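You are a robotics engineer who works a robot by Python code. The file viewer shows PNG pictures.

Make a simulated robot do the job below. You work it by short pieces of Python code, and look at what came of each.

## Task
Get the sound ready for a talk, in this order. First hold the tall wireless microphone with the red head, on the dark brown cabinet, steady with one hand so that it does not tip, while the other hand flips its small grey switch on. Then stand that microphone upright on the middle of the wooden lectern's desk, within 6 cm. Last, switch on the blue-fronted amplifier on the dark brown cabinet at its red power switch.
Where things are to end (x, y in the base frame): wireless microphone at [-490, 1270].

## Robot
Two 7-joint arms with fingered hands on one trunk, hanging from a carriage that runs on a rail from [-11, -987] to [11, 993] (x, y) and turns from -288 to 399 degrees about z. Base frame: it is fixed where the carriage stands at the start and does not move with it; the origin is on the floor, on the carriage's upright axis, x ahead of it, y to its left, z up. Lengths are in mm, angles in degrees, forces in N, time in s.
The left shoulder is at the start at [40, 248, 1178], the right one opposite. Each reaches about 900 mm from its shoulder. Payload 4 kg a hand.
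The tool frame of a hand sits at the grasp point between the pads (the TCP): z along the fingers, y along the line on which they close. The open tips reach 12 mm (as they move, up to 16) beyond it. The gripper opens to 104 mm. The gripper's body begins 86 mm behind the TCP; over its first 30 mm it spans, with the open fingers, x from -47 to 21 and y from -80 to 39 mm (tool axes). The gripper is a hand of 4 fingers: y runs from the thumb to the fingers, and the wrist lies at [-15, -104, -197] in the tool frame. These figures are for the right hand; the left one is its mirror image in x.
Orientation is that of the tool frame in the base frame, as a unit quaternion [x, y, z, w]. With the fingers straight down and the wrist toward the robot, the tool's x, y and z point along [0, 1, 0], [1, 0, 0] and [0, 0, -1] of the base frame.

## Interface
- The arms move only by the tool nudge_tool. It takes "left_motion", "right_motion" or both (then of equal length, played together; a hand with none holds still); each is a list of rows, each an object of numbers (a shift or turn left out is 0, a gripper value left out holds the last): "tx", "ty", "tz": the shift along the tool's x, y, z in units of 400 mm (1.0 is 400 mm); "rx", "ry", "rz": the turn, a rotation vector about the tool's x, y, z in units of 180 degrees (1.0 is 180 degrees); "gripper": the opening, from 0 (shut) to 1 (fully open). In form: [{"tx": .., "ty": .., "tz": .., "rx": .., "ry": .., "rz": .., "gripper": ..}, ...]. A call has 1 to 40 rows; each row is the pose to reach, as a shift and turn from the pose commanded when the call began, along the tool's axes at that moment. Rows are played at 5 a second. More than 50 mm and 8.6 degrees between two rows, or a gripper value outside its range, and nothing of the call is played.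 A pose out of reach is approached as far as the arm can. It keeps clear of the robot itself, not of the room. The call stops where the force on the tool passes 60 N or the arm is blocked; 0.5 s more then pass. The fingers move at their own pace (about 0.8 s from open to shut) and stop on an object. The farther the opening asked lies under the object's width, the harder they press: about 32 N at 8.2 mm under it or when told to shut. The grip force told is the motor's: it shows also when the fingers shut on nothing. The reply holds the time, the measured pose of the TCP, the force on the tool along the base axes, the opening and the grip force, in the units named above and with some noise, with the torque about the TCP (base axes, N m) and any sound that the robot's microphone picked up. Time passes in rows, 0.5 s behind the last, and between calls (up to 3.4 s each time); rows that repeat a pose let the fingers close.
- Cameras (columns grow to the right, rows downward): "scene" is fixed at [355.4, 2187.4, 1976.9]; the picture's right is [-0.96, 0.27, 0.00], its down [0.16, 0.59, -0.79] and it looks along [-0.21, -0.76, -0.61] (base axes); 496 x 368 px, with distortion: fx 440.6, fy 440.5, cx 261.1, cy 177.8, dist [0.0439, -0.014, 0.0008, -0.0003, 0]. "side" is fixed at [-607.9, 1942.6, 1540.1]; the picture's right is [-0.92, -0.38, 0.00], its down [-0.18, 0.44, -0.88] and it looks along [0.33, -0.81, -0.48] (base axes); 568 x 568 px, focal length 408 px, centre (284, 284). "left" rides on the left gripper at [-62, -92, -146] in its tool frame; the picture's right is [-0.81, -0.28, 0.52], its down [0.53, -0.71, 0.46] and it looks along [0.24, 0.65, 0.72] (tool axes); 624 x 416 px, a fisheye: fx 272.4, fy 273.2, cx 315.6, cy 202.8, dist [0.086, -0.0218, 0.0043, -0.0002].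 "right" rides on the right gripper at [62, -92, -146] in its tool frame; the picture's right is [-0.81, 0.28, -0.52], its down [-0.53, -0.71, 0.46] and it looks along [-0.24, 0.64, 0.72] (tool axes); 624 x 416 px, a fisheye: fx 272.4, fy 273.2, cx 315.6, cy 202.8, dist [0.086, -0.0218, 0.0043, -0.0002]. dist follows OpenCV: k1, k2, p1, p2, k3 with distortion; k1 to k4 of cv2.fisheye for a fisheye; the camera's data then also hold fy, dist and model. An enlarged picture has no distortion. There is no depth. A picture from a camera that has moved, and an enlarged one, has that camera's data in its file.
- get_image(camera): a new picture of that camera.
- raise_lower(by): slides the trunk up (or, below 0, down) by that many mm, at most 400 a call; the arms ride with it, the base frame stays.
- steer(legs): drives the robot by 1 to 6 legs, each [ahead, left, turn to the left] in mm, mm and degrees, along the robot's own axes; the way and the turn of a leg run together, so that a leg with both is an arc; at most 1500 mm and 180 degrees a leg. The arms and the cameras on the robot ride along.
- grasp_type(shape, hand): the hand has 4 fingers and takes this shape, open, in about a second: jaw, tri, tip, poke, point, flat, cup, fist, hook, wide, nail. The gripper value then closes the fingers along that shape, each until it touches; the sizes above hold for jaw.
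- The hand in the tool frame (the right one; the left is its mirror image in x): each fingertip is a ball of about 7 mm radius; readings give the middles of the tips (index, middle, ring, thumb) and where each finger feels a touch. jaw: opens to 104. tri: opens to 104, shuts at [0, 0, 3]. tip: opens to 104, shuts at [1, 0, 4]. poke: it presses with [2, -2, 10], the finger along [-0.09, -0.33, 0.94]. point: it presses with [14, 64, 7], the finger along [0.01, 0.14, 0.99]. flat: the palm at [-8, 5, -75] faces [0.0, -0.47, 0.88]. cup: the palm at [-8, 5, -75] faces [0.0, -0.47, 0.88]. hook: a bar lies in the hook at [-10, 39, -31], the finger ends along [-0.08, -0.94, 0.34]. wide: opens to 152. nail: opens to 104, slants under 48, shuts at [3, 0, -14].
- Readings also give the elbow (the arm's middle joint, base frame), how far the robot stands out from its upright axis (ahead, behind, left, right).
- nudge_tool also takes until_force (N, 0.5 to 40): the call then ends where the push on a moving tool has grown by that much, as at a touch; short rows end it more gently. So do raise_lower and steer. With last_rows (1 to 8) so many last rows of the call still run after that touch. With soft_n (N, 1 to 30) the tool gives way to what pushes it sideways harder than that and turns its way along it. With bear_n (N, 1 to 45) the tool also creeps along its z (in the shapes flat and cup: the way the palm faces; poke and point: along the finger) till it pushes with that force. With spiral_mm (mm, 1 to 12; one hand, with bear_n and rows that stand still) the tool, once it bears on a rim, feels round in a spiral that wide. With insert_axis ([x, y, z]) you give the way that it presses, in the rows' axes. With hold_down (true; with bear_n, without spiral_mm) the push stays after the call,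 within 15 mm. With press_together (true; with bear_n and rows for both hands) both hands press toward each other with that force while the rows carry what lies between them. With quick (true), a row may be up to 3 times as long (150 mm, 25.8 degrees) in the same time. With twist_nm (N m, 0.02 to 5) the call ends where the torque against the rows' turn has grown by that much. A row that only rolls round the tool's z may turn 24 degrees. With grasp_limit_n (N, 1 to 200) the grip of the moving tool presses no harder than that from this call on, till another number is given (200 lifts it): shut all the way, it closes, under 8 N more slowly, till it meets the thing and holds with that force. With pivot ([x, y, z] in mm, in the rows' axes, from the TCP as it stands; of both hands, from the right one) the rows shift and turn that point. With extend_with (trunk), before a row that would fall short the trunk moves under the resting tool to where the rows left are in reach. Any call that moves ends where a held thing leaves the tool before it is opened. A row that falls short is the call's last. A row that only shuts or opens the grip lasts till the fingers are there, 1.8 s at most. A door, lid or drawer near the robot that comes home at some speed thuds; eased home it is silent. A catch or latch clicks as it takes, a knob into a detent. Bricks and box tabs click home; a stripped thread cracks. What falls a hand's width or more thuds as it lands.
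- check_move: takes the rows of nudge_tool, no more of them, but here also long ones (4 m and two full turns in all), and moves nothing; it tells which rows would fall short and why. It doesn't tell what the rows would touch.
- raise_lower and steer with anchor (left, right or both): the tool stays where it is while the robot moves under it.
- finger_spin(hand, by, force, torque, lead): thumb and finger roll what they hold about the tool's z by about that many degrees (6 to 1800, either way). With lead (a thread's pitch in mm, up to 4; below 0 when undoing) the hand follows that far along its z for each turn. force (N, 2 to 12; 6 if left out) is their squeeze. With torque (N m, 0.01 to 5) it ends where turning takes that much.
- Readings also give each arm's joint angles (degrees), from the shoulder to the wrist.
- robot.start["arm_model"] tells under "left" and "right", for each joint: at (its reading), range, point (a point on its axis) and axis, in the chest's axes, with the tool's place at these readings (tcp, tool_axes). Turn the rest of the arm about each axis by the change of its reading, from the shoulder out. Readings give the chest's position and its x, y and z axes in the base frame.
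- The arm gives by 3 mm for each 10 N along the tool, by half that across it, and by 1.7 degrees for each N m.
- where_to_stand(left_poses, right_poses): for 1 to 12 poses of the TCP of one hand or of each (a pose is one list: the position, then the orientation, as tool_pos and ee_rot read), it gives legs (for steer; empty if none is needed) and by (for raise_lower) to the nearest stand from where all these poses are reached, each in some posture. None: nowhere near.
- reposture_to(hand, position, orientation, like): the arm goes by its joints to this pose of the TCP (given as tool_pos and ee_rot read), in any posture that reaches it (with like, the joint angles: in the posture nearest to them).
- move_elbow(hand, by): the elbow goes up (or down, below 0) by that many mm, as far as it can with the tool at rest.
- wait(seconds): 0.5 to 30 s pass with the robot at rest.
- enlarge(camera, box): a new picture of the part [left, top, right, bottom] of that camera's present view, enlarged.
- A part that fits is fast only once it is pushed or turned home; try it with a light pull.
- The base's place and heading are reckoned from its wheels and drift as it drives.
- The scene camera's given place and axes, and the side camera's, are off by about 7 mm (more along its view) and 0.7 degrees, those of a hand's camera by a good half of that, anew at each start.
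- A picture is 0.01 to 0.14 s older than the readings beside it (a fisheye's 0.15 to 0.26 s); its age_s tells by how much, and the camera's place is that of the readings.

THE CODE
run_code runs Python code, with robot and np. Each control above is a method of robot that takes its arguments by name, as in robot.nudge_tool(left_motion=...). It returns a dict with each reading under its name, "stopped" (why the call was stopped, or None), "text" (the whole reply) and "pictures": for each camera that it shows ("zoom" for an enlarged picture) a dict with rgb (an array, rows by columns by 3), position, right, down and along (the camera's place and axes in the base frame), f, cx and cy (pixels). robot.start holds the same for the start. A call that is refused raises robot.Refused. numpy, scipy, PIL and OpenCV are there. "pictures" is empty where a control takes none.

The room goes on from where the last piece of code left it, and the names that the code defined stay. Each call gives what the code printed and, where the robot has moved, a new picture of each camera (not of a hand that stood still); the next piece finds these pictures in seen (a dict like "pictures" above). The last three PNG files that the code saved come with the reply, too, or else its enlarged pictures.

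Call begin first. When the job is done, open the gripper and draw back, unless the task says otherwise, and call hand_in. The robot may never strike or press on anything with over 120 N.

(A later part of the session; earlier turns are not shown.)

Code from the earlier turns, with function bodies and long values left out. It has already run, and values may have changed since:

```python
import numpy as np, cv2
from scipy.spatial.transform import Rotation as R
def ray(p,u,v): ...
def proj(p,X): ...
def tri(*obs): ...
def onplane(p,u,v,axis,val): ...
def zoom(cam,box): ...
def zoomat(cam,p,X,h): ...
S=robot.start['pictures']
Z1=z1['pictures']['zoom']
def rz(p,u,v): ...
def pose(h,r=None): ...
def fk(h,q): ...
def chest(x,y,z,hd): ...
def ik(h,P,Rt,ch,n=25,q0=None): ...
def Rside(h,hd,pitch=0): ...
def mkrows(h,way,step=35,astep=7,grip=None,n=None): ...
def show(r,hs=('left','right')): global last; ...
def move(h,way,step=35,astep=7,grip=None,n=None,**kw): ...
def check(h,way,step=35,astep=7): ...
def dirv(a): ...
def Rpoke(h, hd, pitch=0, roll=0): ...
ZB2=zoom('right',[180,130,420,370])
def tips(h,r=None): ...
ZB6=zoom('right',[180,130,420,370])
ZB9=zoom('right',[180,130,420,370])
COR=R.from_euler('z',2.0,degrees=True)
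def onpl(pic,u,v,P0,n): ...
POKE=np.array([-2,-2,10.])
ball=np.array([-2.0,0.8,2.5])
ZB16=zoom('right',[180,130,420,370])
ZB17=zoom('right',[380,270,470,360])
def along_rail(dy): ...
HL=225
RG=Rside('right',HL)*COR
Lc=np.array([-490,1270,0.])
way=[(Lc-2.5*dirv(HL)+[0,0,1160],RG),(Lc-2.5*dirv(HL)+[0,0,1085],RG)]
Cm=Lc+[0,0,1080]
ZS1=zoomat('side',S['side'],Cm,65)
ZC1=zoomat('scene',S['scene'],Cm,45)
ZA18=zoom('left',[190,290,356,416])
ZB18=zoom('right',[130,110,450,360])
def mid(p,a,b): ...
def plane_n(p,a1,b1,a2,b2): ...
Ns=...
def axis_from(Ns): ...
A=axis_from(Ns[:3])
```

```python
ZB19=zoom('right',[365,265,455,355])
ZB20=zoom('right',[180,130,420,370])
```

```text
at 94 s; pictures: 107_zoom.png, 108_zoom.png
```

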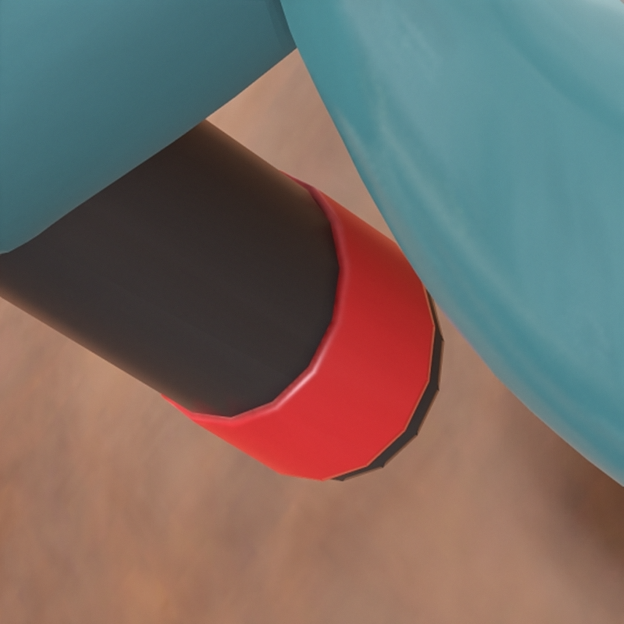

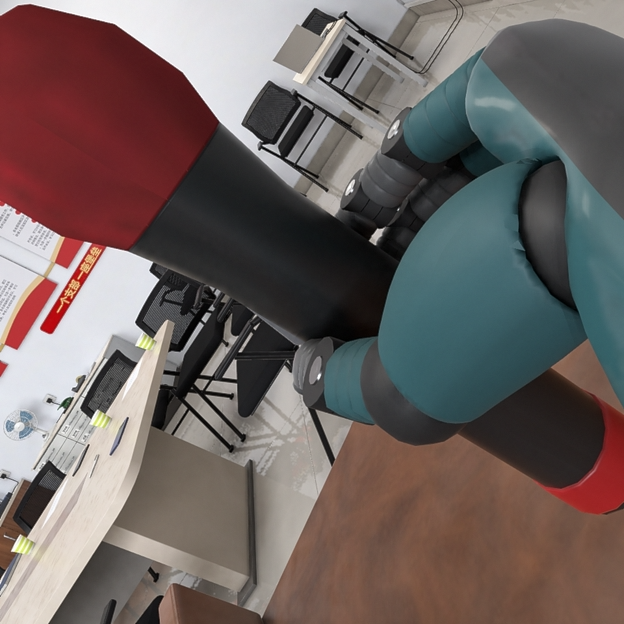

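```python
def pn(m1,m2):
    nn=np.cross(m1,m2);return nn/np.linalg.norm(nn)
nR=pn(mid(ZB20,(219,123),(128,250)),mid(ZB19,(290,176),(162,396)))
print('now',nR,np.degrees(np.arcsin(nR[2])))
n9=pn(mid(ZB9,(207,130),(122,262)),mid(ZB9,(590,383),(548,478)));print('after grip',n9,np.degrees(np.arcsin(n9[2])))
n16=pn(mid(ZB16,(211,128),(123,257)),mid(ZB17,(190,130),(81,349)));print('after press',n16,np.degrees(np.arcsin(n16[2])))
n1=plane_n(Z1,(297,329),(433,341),(324,507),(406,510));print('free',n1,np.degrees(np.arcsin(n1[2])))
# free-standing, lower silhouette only
for P_,a,b in [(ZB6,(134,221),(577,461)),(ZB2,(135,233),(557,460)),(ZB20,(128,250),(538,484)),(ZB9,(122,262),(548,478))]:
    q=pn(ray(P_,*a)[1],ray(P_,*b)[1]);print(q,np.degrees(np.arcsin(q[2])))
A=axis_from([Ns[0],nR,Ns[2]]);print(A,np.degrees(np.arccos(A[2])),'in tool',pose('right')[1].inv().apply(A))
```

```text
now [ 0.221 -0.973  0.06 ] 3.458689639278432
after grip [ 0.067  0.998 -0.007] -0.4132600233769466
after press [-0.801  0.597  0.038] 2.1798931743628915
free [-0.593  0.805  0.008] 0.4472884584357367
[ 0.01   1.    -0.024] -1.3638055169828884
[-0.006  1.    -0.022] -1.2855441656136601
[ 0.339 -0.94   0.037] 2.093168295238632
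[-0.054  0.998 -0.033] -1.912304634461839
[0.004 0.063 0.998] 3.615374658711109 in tool [ 0.999  0.008 -0.047]
at 94 s; pictures: none, as the robot has not moved
```

```python
p,Rr=pose('right')
A=np.array([0.004,0.058,0.998])
RG2=R.align_vectors([[0,0,1]],[A])[0]*Rr
move('right',[(Lc-2.5*dirv(HL)+[0,0,1058],RG2)],n=6,until_force=3)
p,Rr=pose('right')
move('right',[(p+[0,0,-36],RG2)],n=36,until_force=3)
show(robot.wait(seconds=1),('right',))
ZB21=zoom('right',[365,265,455,355])
ZB22=zoom('right',[180,130,420,370])
ZS2=zoomat('side',S['side'],Lc+[0,0,1035],65)
```

```text
t 95.8 stopped None base [7.6, 957.2, 144.9] chest [11.0, 955.3, 1415.0]
  right [-488.3, 1273.2, 1056.8] [-0.277, 0.667, -0.264, -0.64] F [-0.9, -0.1, -2.2] T [0.02, -0.03, -0.03] w 26.9 g 22.3 q [52.4, 30.9, -95.5, 79.3, 90.3, 30.1, 61.8] elb [14.3, 1429.7, 1234.1]
   > right_touch: [[6.0, 17.3, 2.8], [-11.3, 18.1, 2.9], [-27.5, 17.9, 0.8], [-0.1, -16.2, 1.6]]
   > right joints allow a turn about the tool's z of: [150.0, -70.0]
t 100.6 stopped stopped in row 22 (right hand): the force on the tool changed by as much as was asked; the commanded pose now lies on the row's line, as far along as the tool got base [7.6, 957.2, 144.9] chest [10.8, 955.5, 1414.5]
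  right [-488.2, 1271.7, 1039.1] [-0.277, 0.667, -0.263, -0.639] F [-1.4, 0.8, -1.4] T [0.05, 0.06, -0.01] w 26.1 g 22.3 q [52.2, 29.1, -97.5, 76.0, 88.3, 32.2, 64.6] elb [8.2, 1426.5, 1226.8]
   > right_touch: [[7.8, 17.7, 3.1], [-10.8, 17.9, 2.9], [-27.7, 19.3, -0.1], [0.3, -15.7, 2.4]]
   > right joints allow a turn about the tool's z of: [150.0, -60.0]
   > stopped in row 22 (right hand): the force on the tool changed by as much as was asked; the commanded pose now lies on the row's line, as far along as the tool got
t 101.6 stopped None base [7.6, 957.2, 144.9] chest [10.9, 955.5, 1414.6]
  right [-488.2, 1271.7, 1039.4] [-0.277, 0.667, -0.263, -0.64] F [-0.7, -0.6, -0.3] T [0.05, 0.01, 0.02] w 26.3 g 22.6 q [52.2, 29.1, -97.5, 76.0, 88.3, 32.3, 64.6] elb [8.2, 1426.5, 1226.8]
   > left_mean force: [-0.06, 0.13, -0.09]
   > right_mean force: [-0.31, 0.37, -1.16]
   > right_touch: [[6.0, 18.4, 3.2], [-11.7, 18.1, 2.5], [-28.8, 17.5, 1.0], [0.5, -16.7, 1.9]]
at 102 s; pictures: scene, right, side, 112_zoom.png, 113_zoom.png, 114_zoom.png
```

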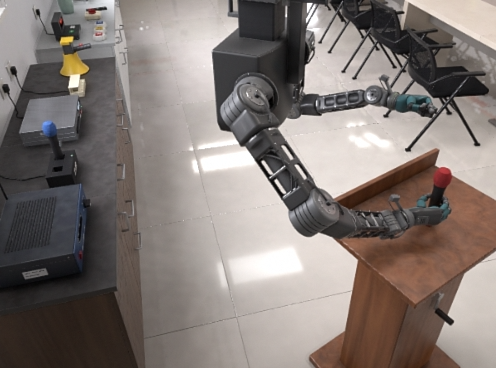

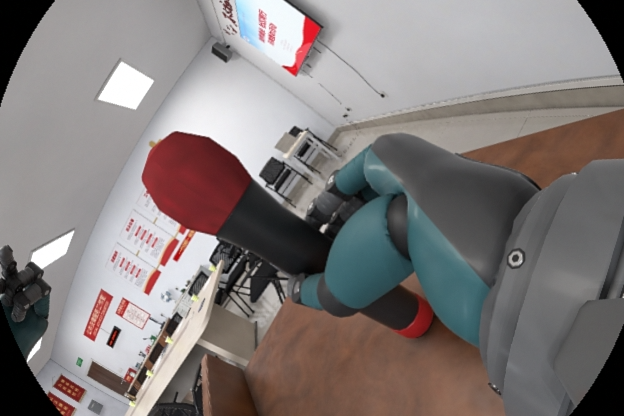

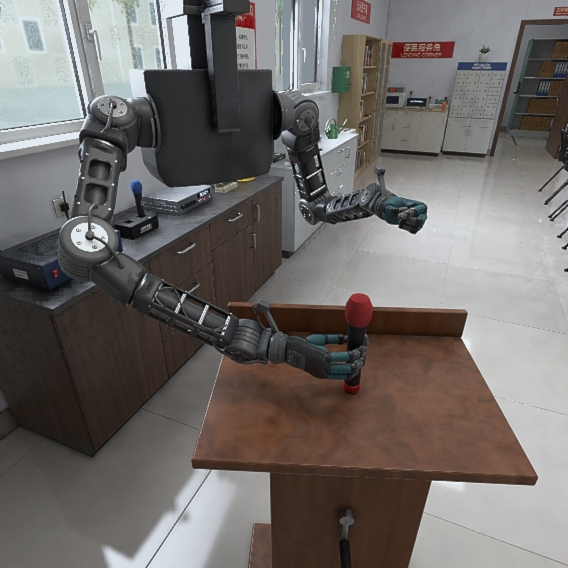

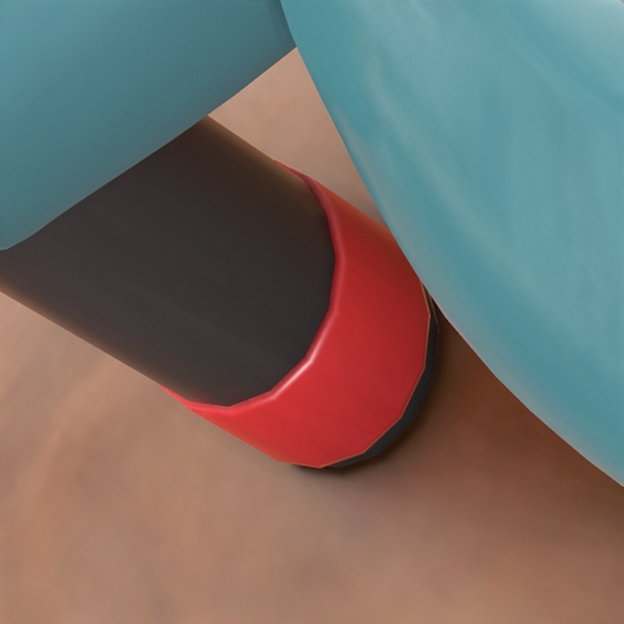

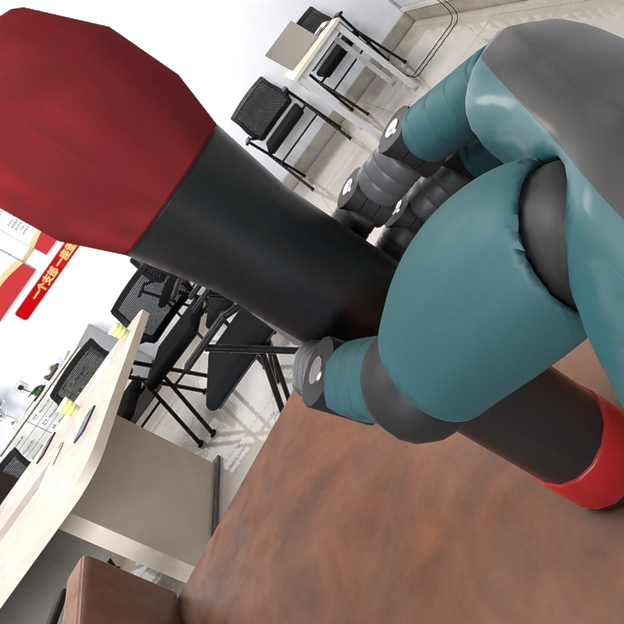

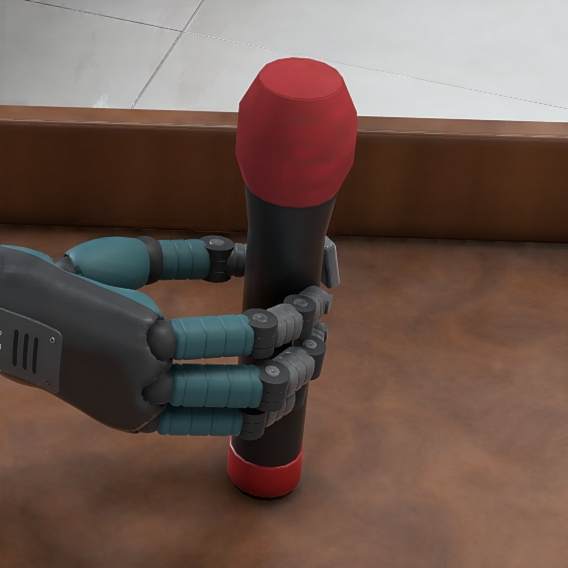

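```python
nR=pn(mid(ZB22,(216,125),(127,253)),mid(ZB21,(275,160),(160,384)))
nS=plane_n(ZS2,(245,184),(337,190),(229,450),(302,454))
A=axis_from([nR,nS]);print(A,np.degrees(np.arccos(A[2])))
assert np.degrees(np.arccos(A[2]))<2.2
show(robot.nudge_tool(right_motion=[{'tx':-0.5/400},{'tx':-1/400},{'tx':-1/400},{'tx':-1/400}]),('right',))
show(robot.nudge_tool(right_motion=[{'gripper':0.0}]*4,grasp_limit_n=8),('right',))
show(robot.nudge_tool(right_motion=[{'gripper':g} for g in (0.24,0.27,0.30,0.33,0.36,0.39,0.42,0.45,0.45,0.45)]),('right',))
show(robot.wait(seconds=1.5),('right',))
ZS3=zoomat('side',S['side'],Lc+[0,0,1035],65)
```

```text
[ 0.007 -0.002  1.   ] 0.43181431713710816
t 102.5 stopped None base [7.6, 957.2, 144.9] chest [10.7, 955.5, 1414.6]
  right [-488.6, 1271.7, 1039.1] [-0.278, 0.667, -0.263, -0.64] F [-1.3, 0.9, 1.6] T [0.07, -0.01, -0.02] w 26.3 g 22.5 q [52.2, 29.0, -97.5, 75.8, 88.2, 32.4, 64.8] elb [6.4, 1422.0, 1229.1]
   > left_mean force: [-0.13, -0.16, 0.19]
   > right_mean force: [-0.59, 0.14, 1.46]
   > right_touch: [[5.6, 17.3, 3.3], [-13.0, 17.4, 3.0], [-27.6, 17.6, 1.1], [0.8, -15.7, 1.9]]
   > right joints allow a turn about the tool's z of: [150.0, -60.0]
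t 103.8 stopped None base [7.6, 957.2, 144.9] chest [10.7, 955.5, 1414.6]
  right [-488.6, 1271.8, 1038.9] [-0.277, 0.667, -0.263, -0.639] F [-0.2, 0.7, 1.7] T [0.06, -0.01, -0.02] w 29.9 g 8.1 q [52.2, 29.0, -97.5, 75.9, 88.2, 32.3, 64.7] elb [6.4, 1422.0, 1229.1]
   > left_mean force: [0.03, -0.08, 0.15]
   > right_mean force: [-0.72, 0.22, 2.26]
   > right_touch: [[6.0, 17.3, 2.9], [-10.8, 17.8, 3.7], [-28.1, 17.8, 0.5], [-0.1, -15.8, 1.5]]
   > right joints allow a turn about the tool's z of: [150.0, -60.0]
t 107.0 stopped None base [7.6, 957.2, 144.9] chest [10.9, 955.5, 1414.6]
  right [-488.6, 1271.9, 1038.9] [-0.277, 0.667, -0.263, -0.64] F [-0.5, -0.1, 0.5] T [0.0, 0.02, -0.01] w 45.5 g 0.1 q [52.2, 29.0, -97.5, 75.8, 88.2, 32.3, 64.9] elb [6.4, 1422.0, 1229.1]
   > left_mean force: [0.08, 0.01, 0.07]
   > right_mean force: [-0.24, -0.07, 0.28]
   > right joints allow a turn about the tool's z of: [150.0, -60.0]
t 108.5 stopped None base [7.6, 957.2, 144.9] chest [10.9, 955.5, 1414.6]
  right [-488.6, 1271.8, 1038.9] [-0.277, 0.667, -0.263, -0.64] F [1.0, -0.8, 0.3] T [0.01, -0.03, -0.01] w 45.5 g 0.0 q [52.2, 29.0, -97.5, 75.8, 88.2, 32.3, 64.9] elb [6.4, 1422.0, 1229.1]
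   > left_mean force: [0.07, -0.06, -0.05]
   > right_mean force: [-0.11, 0.04, -0.03]
at 109 s; pictures: scene, right, side, 120_zoom.png
```

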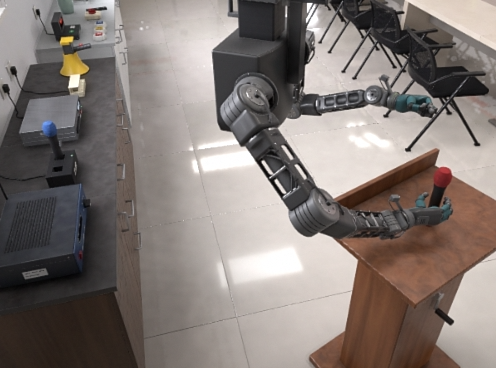

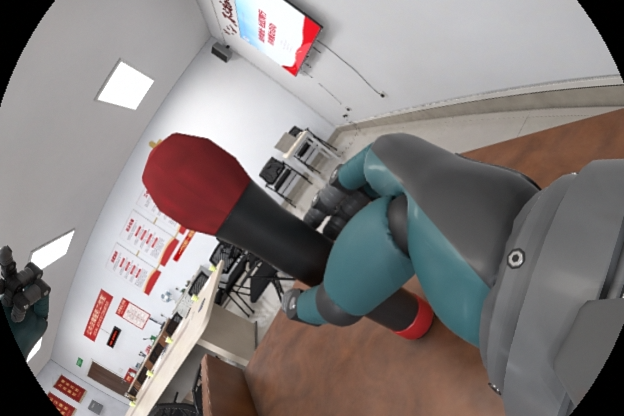

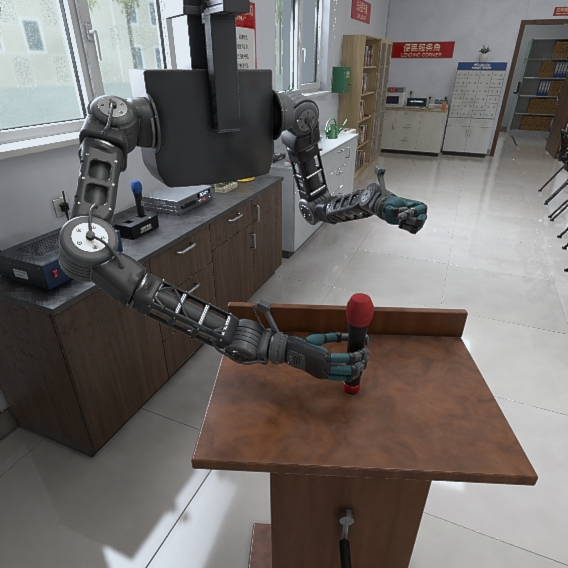

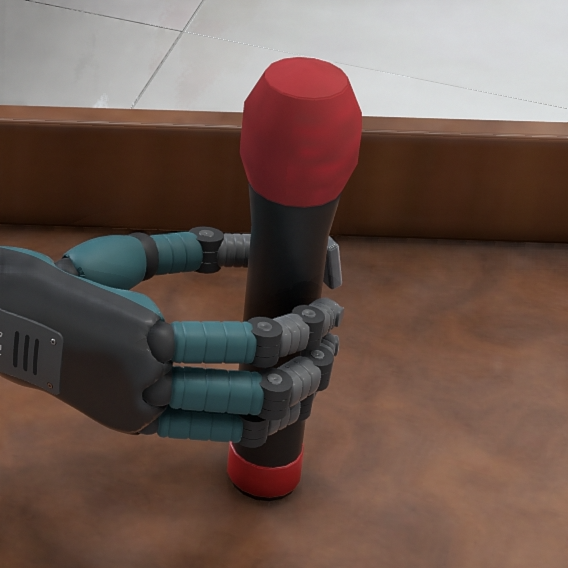

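```python
show(robot.nudge_tool(right_motion=[{'gripper':g} for g in (0.55,0.7,0.85,1,1)],grasp_limit_n=200),('right',))
p,Rr=pose('right')
move('right',[(p-50*dirv(HL)+[0,0,3],Rr),(p-130*dirv(HL)+[0,0,20],Rr)],step=15,until_force=4)
ZS4=zoomat('side',S['side'],Lc+[0,0,1035],65)
ZC4=zoomat('scene',S['scene'],Lc+[0,0,1035],45)
```

```text
t 110.9 stopped None base [7.6, 957.2, 144.9] chest [10.9, 955.5, 1414.6]
  right [-488.6, 1271.9, 1038.8] [-0.277, 0.667, -0.263, -0.64] F [0.0, -0.2, -0.2] T [-0.01, 0.03, 0.02] w 104.1 g 0.0 q [52.2, 29.0, -97.5, 75.8, 88.2, 32.3, 64.9] elb [6.4, 1422.0, 1229.1]
   > left_mean force: [0.04, 0.06, -0.03]
   > right_mean force: [-0.01, 0.07, -0.09]
   > right joints allow a turn about the tool's z of: [150.0, -60.0]
t 116.5 stopped None base [7.6, 957.2, 144.9] chest [9.9, 956.0, 1414.3]
  right [-397.7, 1363.7, 1056.7] [-0.277, 0.667, -0.263, -0.64] F [0.6, 0.0, -0.2] T [0.02, -0.05, 0.01] w 104.1 g 0.1 q [55.8, 47.3, -102.1, 86.6, 77.1, 35.5, 78.2] elb [86.7, 1474.0, 1271.2]
   > right joints allow a turn about the tool's z of: [40.0, -80.0]
at 117 s; pictures: scene, right, side, 124_zoom.png, 125_zoom.png
```

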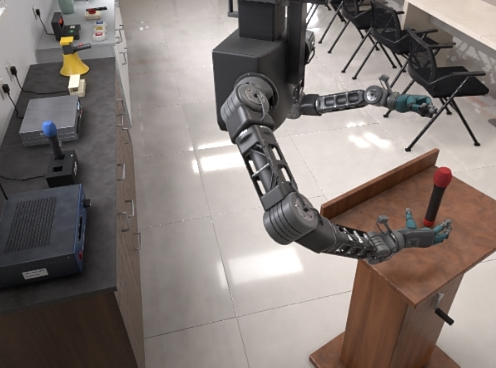

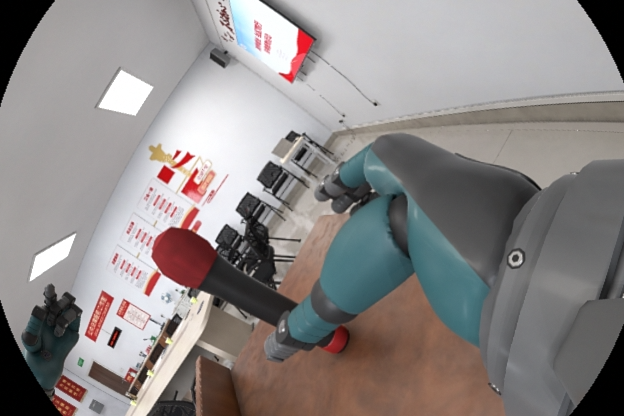

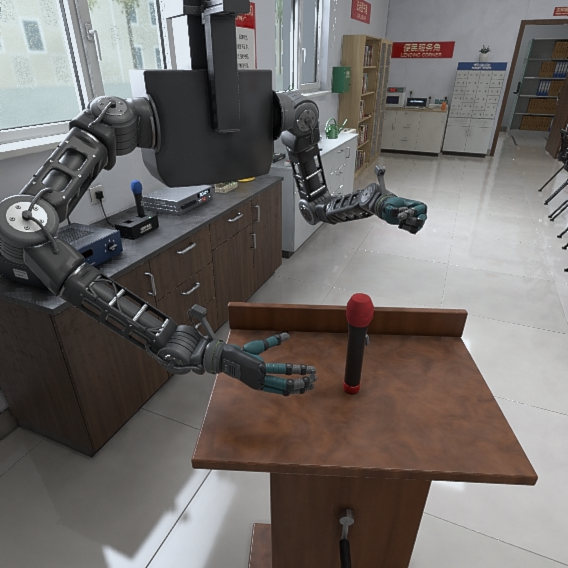

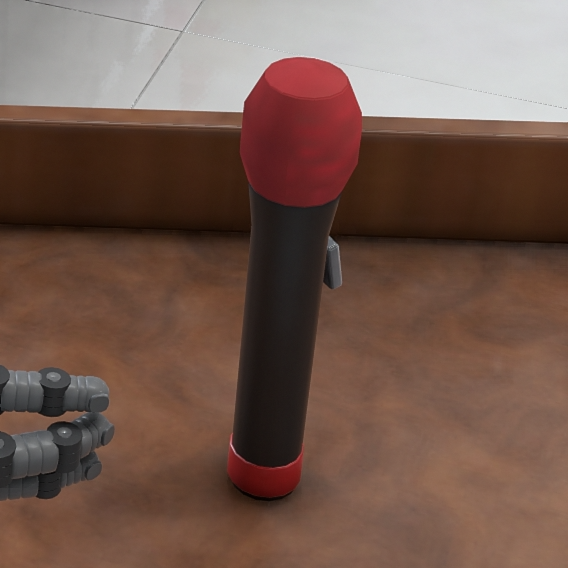

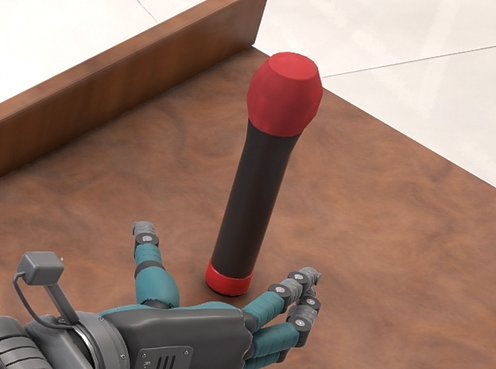

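```python
print('mic foot',tri((ZS4,265,474),(ZC4,229,280)),'top',tri((ZS4,305,79),(ZC4,294,67)))
p,Rr=pose('right')
move('right',[(p+[10,10,150],Rr)],step=30)
show(robot.raise_lower(by=170))
SW=np.array([656,1044,875.])
for by,hd,pt in [(750,0,20),(750,-25,20),(850,-25,20),(850,-35,20)]:
    print(by,hd,pt)
    Rt=Rpoke('left',hd,pt)
    for o in ik('left',SW-Rt.apply(POKE),Rt,chest(9,by,1200,0),8):print('  ',o)
```

```text
mic foot (array([-492.987, 1281.753,  932.939]), [4.1, 4.1]) top (array([-491.813, 1279.403, 1153.471]), [3.2, 3.2])
t 118.2 stopped None base [7.6, 957.2, 144.9] chest [10.8, 957.0, 1412.5]
  right [-385.9, 1375.1, 1209.3] [-0.277, 0.667, -0.263, -0.639] F [0.4, -0.3, 0.0] T [0.0, -0.01, 0.01] w 104.1 g 0.0 q [66.1, 62.4, -95.3, 108.7, 92.1, 20.4, 67.8] elb [148.8, 1498.5, 1337.6]
   > right joints allow a turn about the tool's z of: [180.0, -310.0]
t 120.8 stopped None base [7.6, 957.2, 144.9] chest [10.4, 955.8, 1584.7]
  left [-524.3, 1096.3, 1428.5] [-0.456, 0.495, 0.491, 0.553] F [0.6, -0.3, 0.1] T [0.0, 0.04, 0.0] w 0.0 g 0.0 q [-13.3, 20.9, 3.4, 128.4, 55.3, -23.1, 65.0] elb [-205.2, 657.4, 1282.2]
  right [-385.9, 1374.8, 1377.9] [-0.277, 0.667, -0.263, -0.64] F [-0.1, 0.9, -0.5] T [-0.01, 0.02, -0.01] w 104.1 g 0.0 q [66.4, 62.3, -95.8, 108.6, 91.7, 20.7, 68.2] elb [148.0, 1497.4, 1512.7]
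750 0 20
   (array([ 18.,   7., -27.,  82., 112.,  83., -18.]), array([ 173., 1023.,  900.]), array([495., 879., 898.]), 30)
   (array([ 15.,   2., -20.,  82., -74., -78., 160.]), array([162., 997., 894.]), array([495., 879., 898.]), 12)
   (array([  76.,   25., -120.,   82.,   15., -109., -150.]), array([ 341., 1114., 1111.]), array([495., 879., 898.]), 6)
750 -25 20
   (array([  9.,  24., -28.,  97., 126.,  61., -21.]), array([ 123., 1118.,  906.]), array([440., 963., 898.]), 38)
   (array([  2.,   6., -10.,  97., -65., -45., 148.]), array([  93., 1025.,  878.]), array([440., 963., 898.]), 24)
   (array([  69.,   44., -112.,   97.,  -14.,  -89., -159.]), array([ 281., 1204., 1100.]), array([440., 963., 898.]), 13)
850 -25 20
   (array([ 17.,  18., -42.,  92., 123.,  73., -19.]), array([ 162., 1180.,  905.]), array([440., 963., 898.]), 41)
   (array([  8.,   5., -25.,  92., -69., -59., 154.]), array([ 121., 1112.,  882.]), array([440., 963., 898.]), 18)
   (array([  72.,   29., -116.,   92.,   -6.,  -98., -158.]), array([ 328., 1232., 1096.]), array([440., 963., 898.]), 14)
850 -35 20
   (array([ 29.,  35., -61.,  97., 138.,  73.,  -8.]), array([ 199., 1261.,  961.]), array([ 429., 1002.,  898.]), 26)
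   (array([  3.,   5., -19.,  97., -65., -44., 147.]), array([  96., 1116.,  878.]), array([ 429., 1002.,  898.]), 25)
   (array([  72.,   36., -116.,   97.,  -15.,  -89., -160.]), array([ 310., 1265., 1099.]), array([ 429., 1002.,  898.]), 12)
at 121 s; pictures: scene, right, left, side
```

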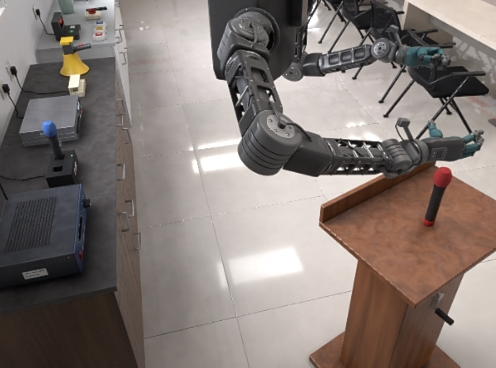

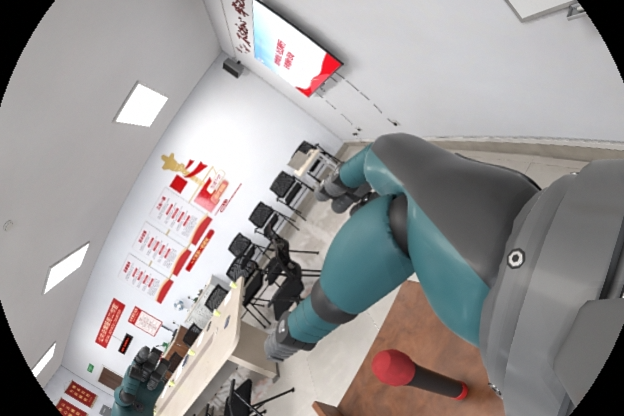

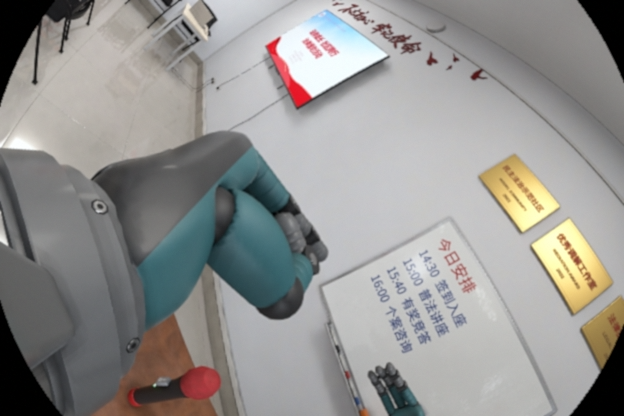

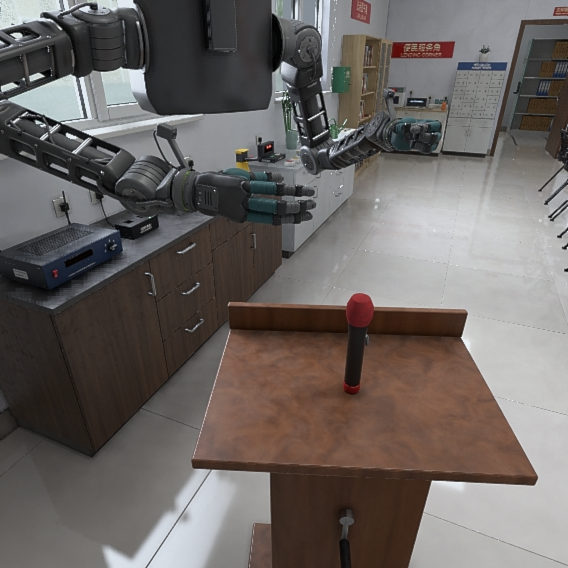

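```python
ZA20=zoom('left',[120,345,230,416])
show(robot.steer(legs=[along_rail(-200),[0,0,-145]]))
```

```text
t 128.6 stopped None base [8.6, 759.4, -3.9] chest [7.9, 757.3, 1583.9]
  left [537.1, 916.6, 1428.5] [0.353, 0.572, -0.399, 0.623] F [0.3, -0.2, 0.8] T [0.01, -0.02, -0.05] w 0.0 g 0.0 q [-13.2, 20.9, 3.4, 128.5, 55.2, -23.2, 65.0] elb [33.9, 1120.3, 1284.0]
  right [565.0, 607.3, 1378.1] [0.568, 0.447, 0.544, -0.426] F [-0.8, 0.1, -0.4] T [-0.01, -0.03, -0.02] w 104.1 g 0.0 q [66.5, 62.4, -95.8, 108.7, 91.8, 20.7, 68.2] elb [171.4, 224.1, 1509.3]
at 129 s; pictures: scene, right, left, side, 130_zoom.png
```

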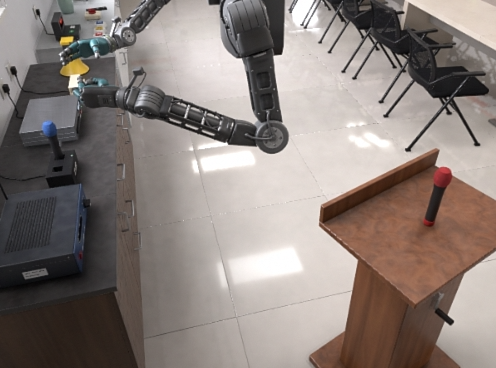

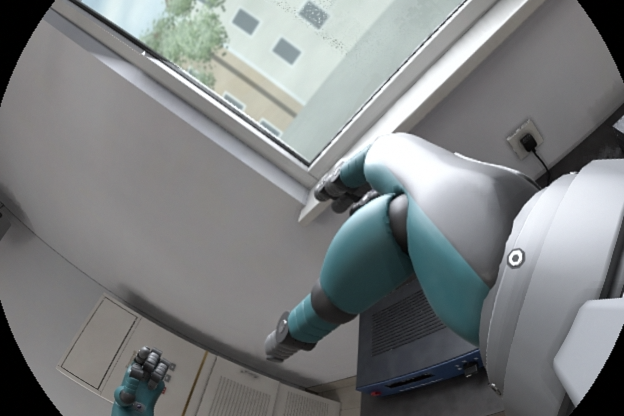

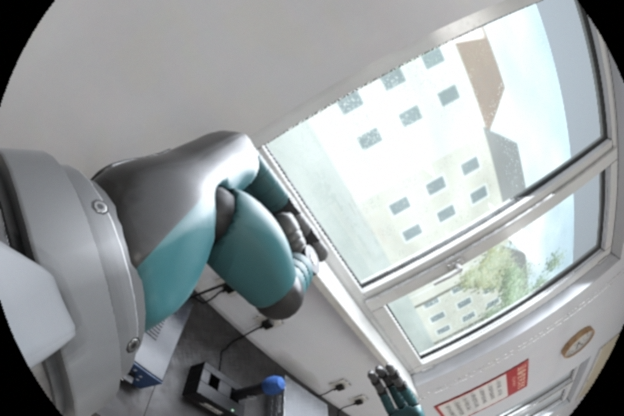

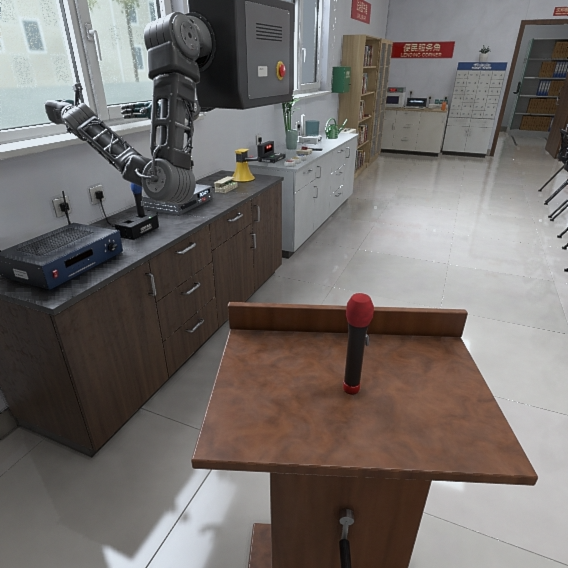

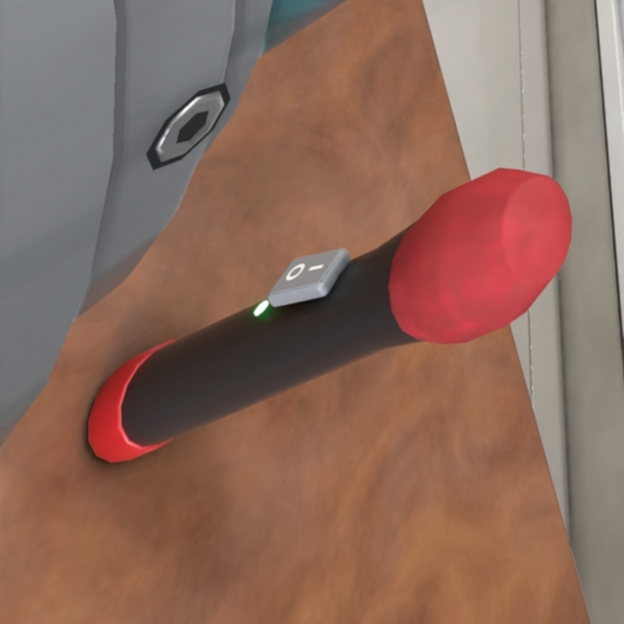

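```python
ZB23=zoom('right',[345,340,420,415])
p,Rr=pose('right')
move('right',[(p+[-90,-30,40],Rr)])
RA=Rpoke('left',-22,20)
way=[([570,1040,875+375],RA)]
check('left',way,step=25,astep=4)
```

```text
t 129.7 stopped None base [8.6, 759.4, -3.9] chest [8.0, 757.4, 1583.9]
  right [475.7, 575.7, 1421.8] [0.569, 0.446, 0.544, -0.426] F [0.5, -0.1, 0.7] T [0.04, -0.02, 0.0] w 104.1 g 0.0 q [64.9, 80.3, -94.3, 127.5, 93.2, 19.7, 64.8] elb [86.2, 189.4, 1544.0]
   > right joints allow a turn about the tool's z of: [10.0, -320.0]
every row is in reach
left fingertips at the last pose, as now bent (base frame): [[573.0, 1039.0, 1253.0], [522.0, 1038.0, 1253.0], [510.0, 1037.0, 1239.0], [531.0, 1037.0, 1266.0]]
at 130 s; pictures: scene, right, side, 133_zoom.png
```

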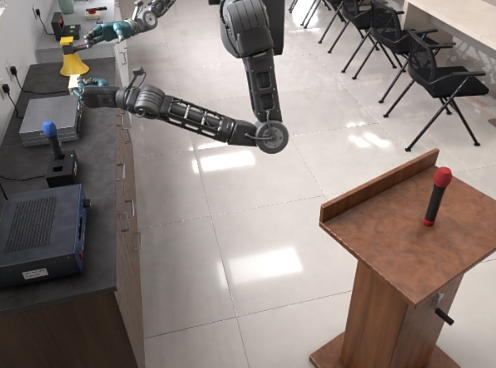

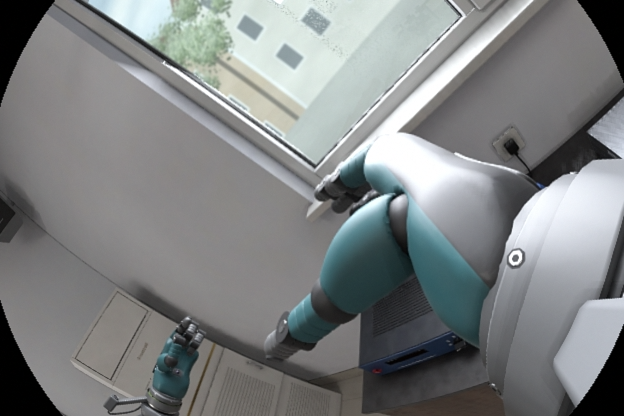

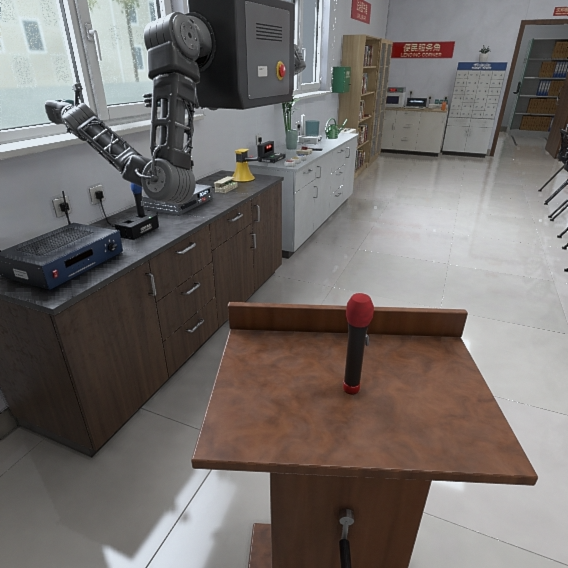

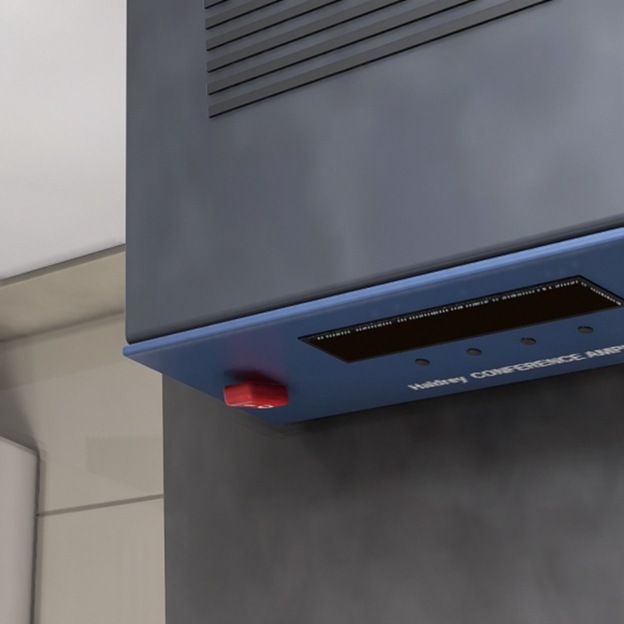

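```python
move('left',way,step=25,astep=4)
```

```text
t 134.8 stopped None base [8.6, 759.4, -3.9] chest [7.9, 757.4, 1584.3]
  left [571.1, 1038.2, 1251.0] [0.054, 0.785, 0.019, 0.617] F [0.5, -0.7, -0.4] T [-0.01, -0.03, 0.02] w 0.0 g 0.1 q [-11.0, 11.3, -13.2, 110.0, -68.1, -56.9, 154.2] elb [37.0, 1061.1, 1263.3]
   > left joints allow a turn about the tool's z of: [200.0, -80.0]
at 135 s; pictures: scene, left, side
```

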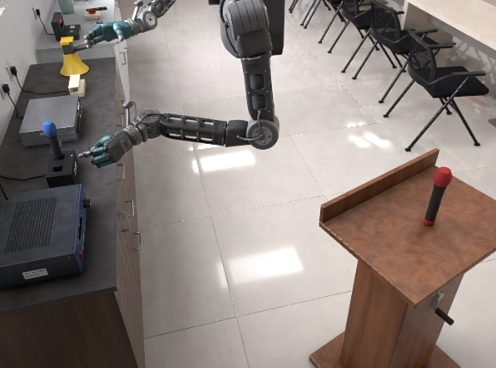

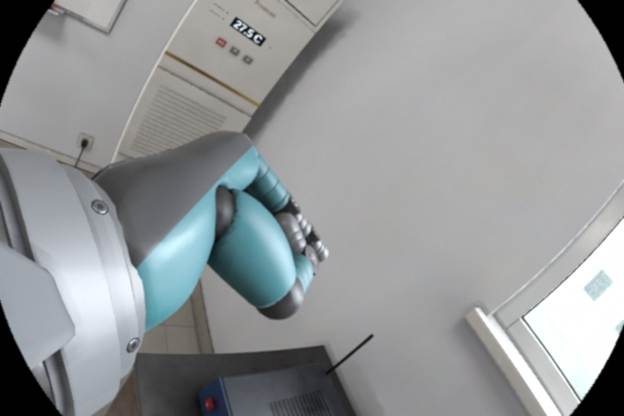

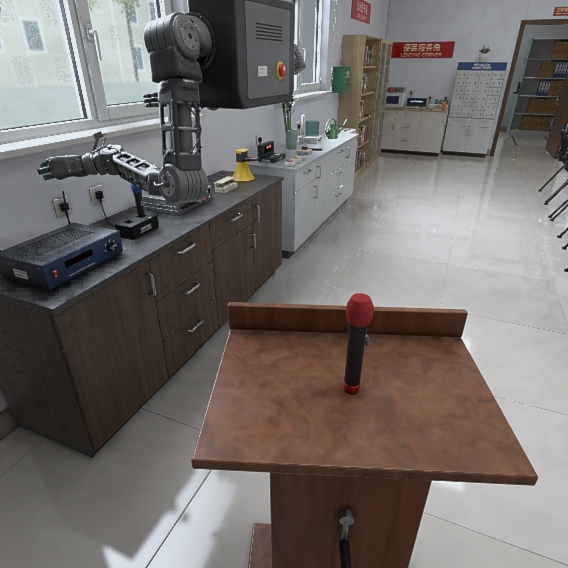

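```python
ZA21=zoom('left',[180,372,240,416])
show(robot.raise_lower(by=-320))
PL=robot.get_image(camera='left')['pictures']['left']
ZA22=zoomat('left',PL,[656,1044,869],30)
```

```text
t 139.2 stopped None base [8.6, 759.4, -3.9] chest [6.6, 757.2, 1266.8]
  left [571.6, 1038.5, 932.7] [0.054, 0.785, 0.019, 0.617] F [0.3, 0.2, 0.3] T [0.0, 0.05, 0.04] w 0.0 g 0.0 q [-11.1, 11.2, -13.1, 109.8, -68.3, -56.6, 154.4] elb [37.0, 1060.2, 947.9]
  right [476.2, 576.3, 1100.6] [0.568, 0.446, 0.544, -0.426] F [0.4, -0.2, 0.2] T [-0.02, -0.01, 0.02] w 104.1 g 0.0 q [66.2, 80.0, -96.0, 127.2, 92.7, 20.2, 65.3] elb [84.4, 191.2, 1225.8]
at 139 s; pictures: scene, right, left, side, 139_zoom.png, 142_zoom.png
```

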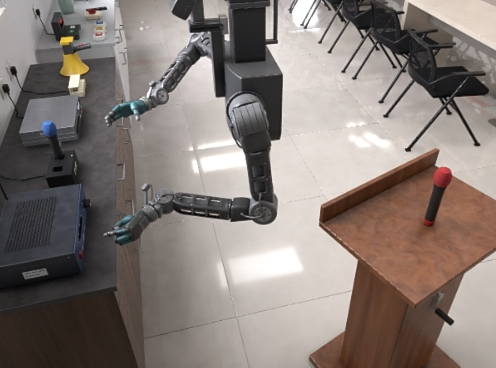

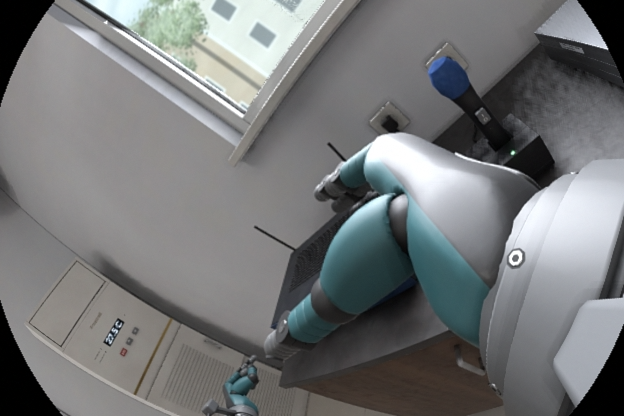

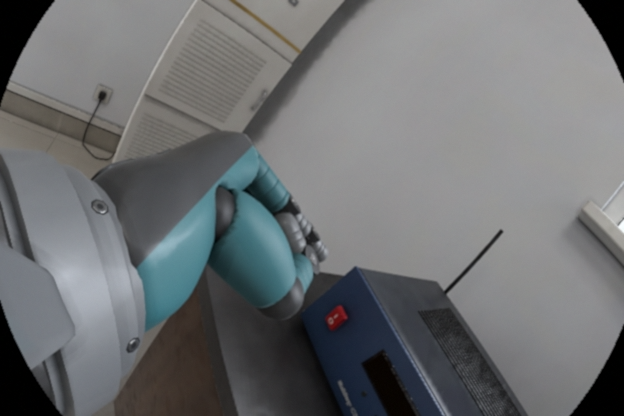

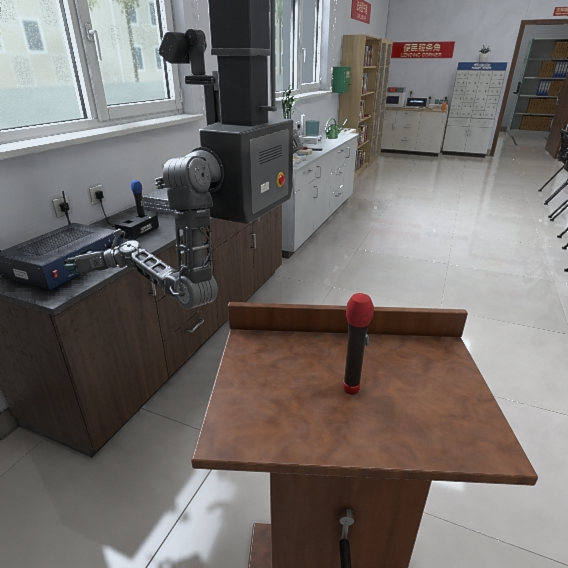

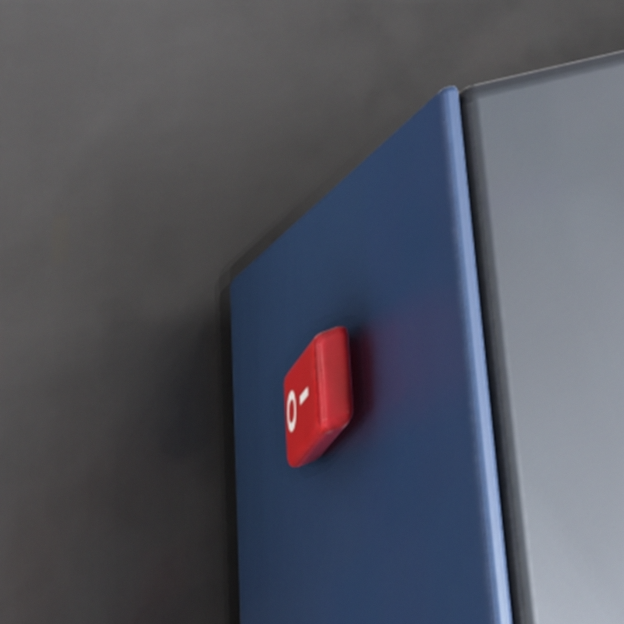

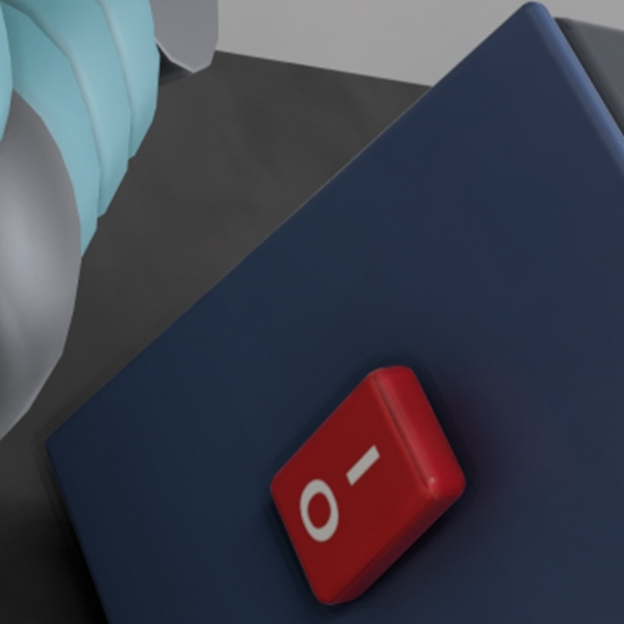

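```python
print('I',tri((ZA21,304,395),(ZA22,364,465)),'O',tri((ZA21,291,411),(ZA22,319,510)))
for a,b in [((313,340),(371,377)),((321,430),(428,490)),((283,378),(272,488)),((288,462),(320,602)),((445,88),(528,4)),((230,285),(47,442))]: print(tri((ZA21,*a),(ZA22,*b)))
I_,_=tri((ZA21,304,395),(ZA22,364,465))
BA=I_+np.array([-7,0,2.5])
move('left',[(BA+[-32,0,0]-RA.apply(ball),RA)],step=12,until_force=4)
PL=robot.get_image(camera='left')['pictures']['left']
ZA23=zoomat('left',PL,BA+[-10,0,0],45)
ZS5=zoom('side',[35,250,95,300])
TL=tips('left');print(TL[0],proj(ZA23,TL[0]),proj(ZA23,I_))
```

```text
I (array([ 661.467, 1027.447,  862.474]), [0.4, 0.4]) O (array([ 663.189, 1027.321,  853.073]), [0.4, 0.4])
(array([ 660.83 , 1034.398,  868.746]), [0.3, 0.3])
(array([ 661.045, 1020.418,  869.171]), [0.7, 0.7])
(array([ 665.024, 1033.798,  846.697]), [0.1, 0.1])
(array([ 665.335, 1020.359,  846.414]), [0.1, 0.1])
(array([ 674.263, 1062.357,  902.571]), [0.1, 0.1])
(array([ 670.869, 1059.669,  811.54 ]), [0.2, 0.2])
t 143.0 stopped None base [8.6, 759.4, -3.9] chest [7.7, 757.6, 1263.8]
  left [618.1, 1028.9, 862.6] [0.056, 0.784, 0.021, 0.618] F [0.0, 0.1, -0.2] T [-0.04, 0.0, -0.02] w 0.0 g 0.1 q [-1.1, 11.5, -17.9, 89.8, -73.9, -56.2, 167.8] elb [91.9, 1057.4, 942.8]
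   > left joints allow a turn about the tool's z of: [350.0, -130.0]
[ 621.021 1028.009  864.594] [161.159 265.987] [380.625 333.758]
at 143 s; pictures: scene, left, side, 146_zoom.png, 147_zoom.png
```

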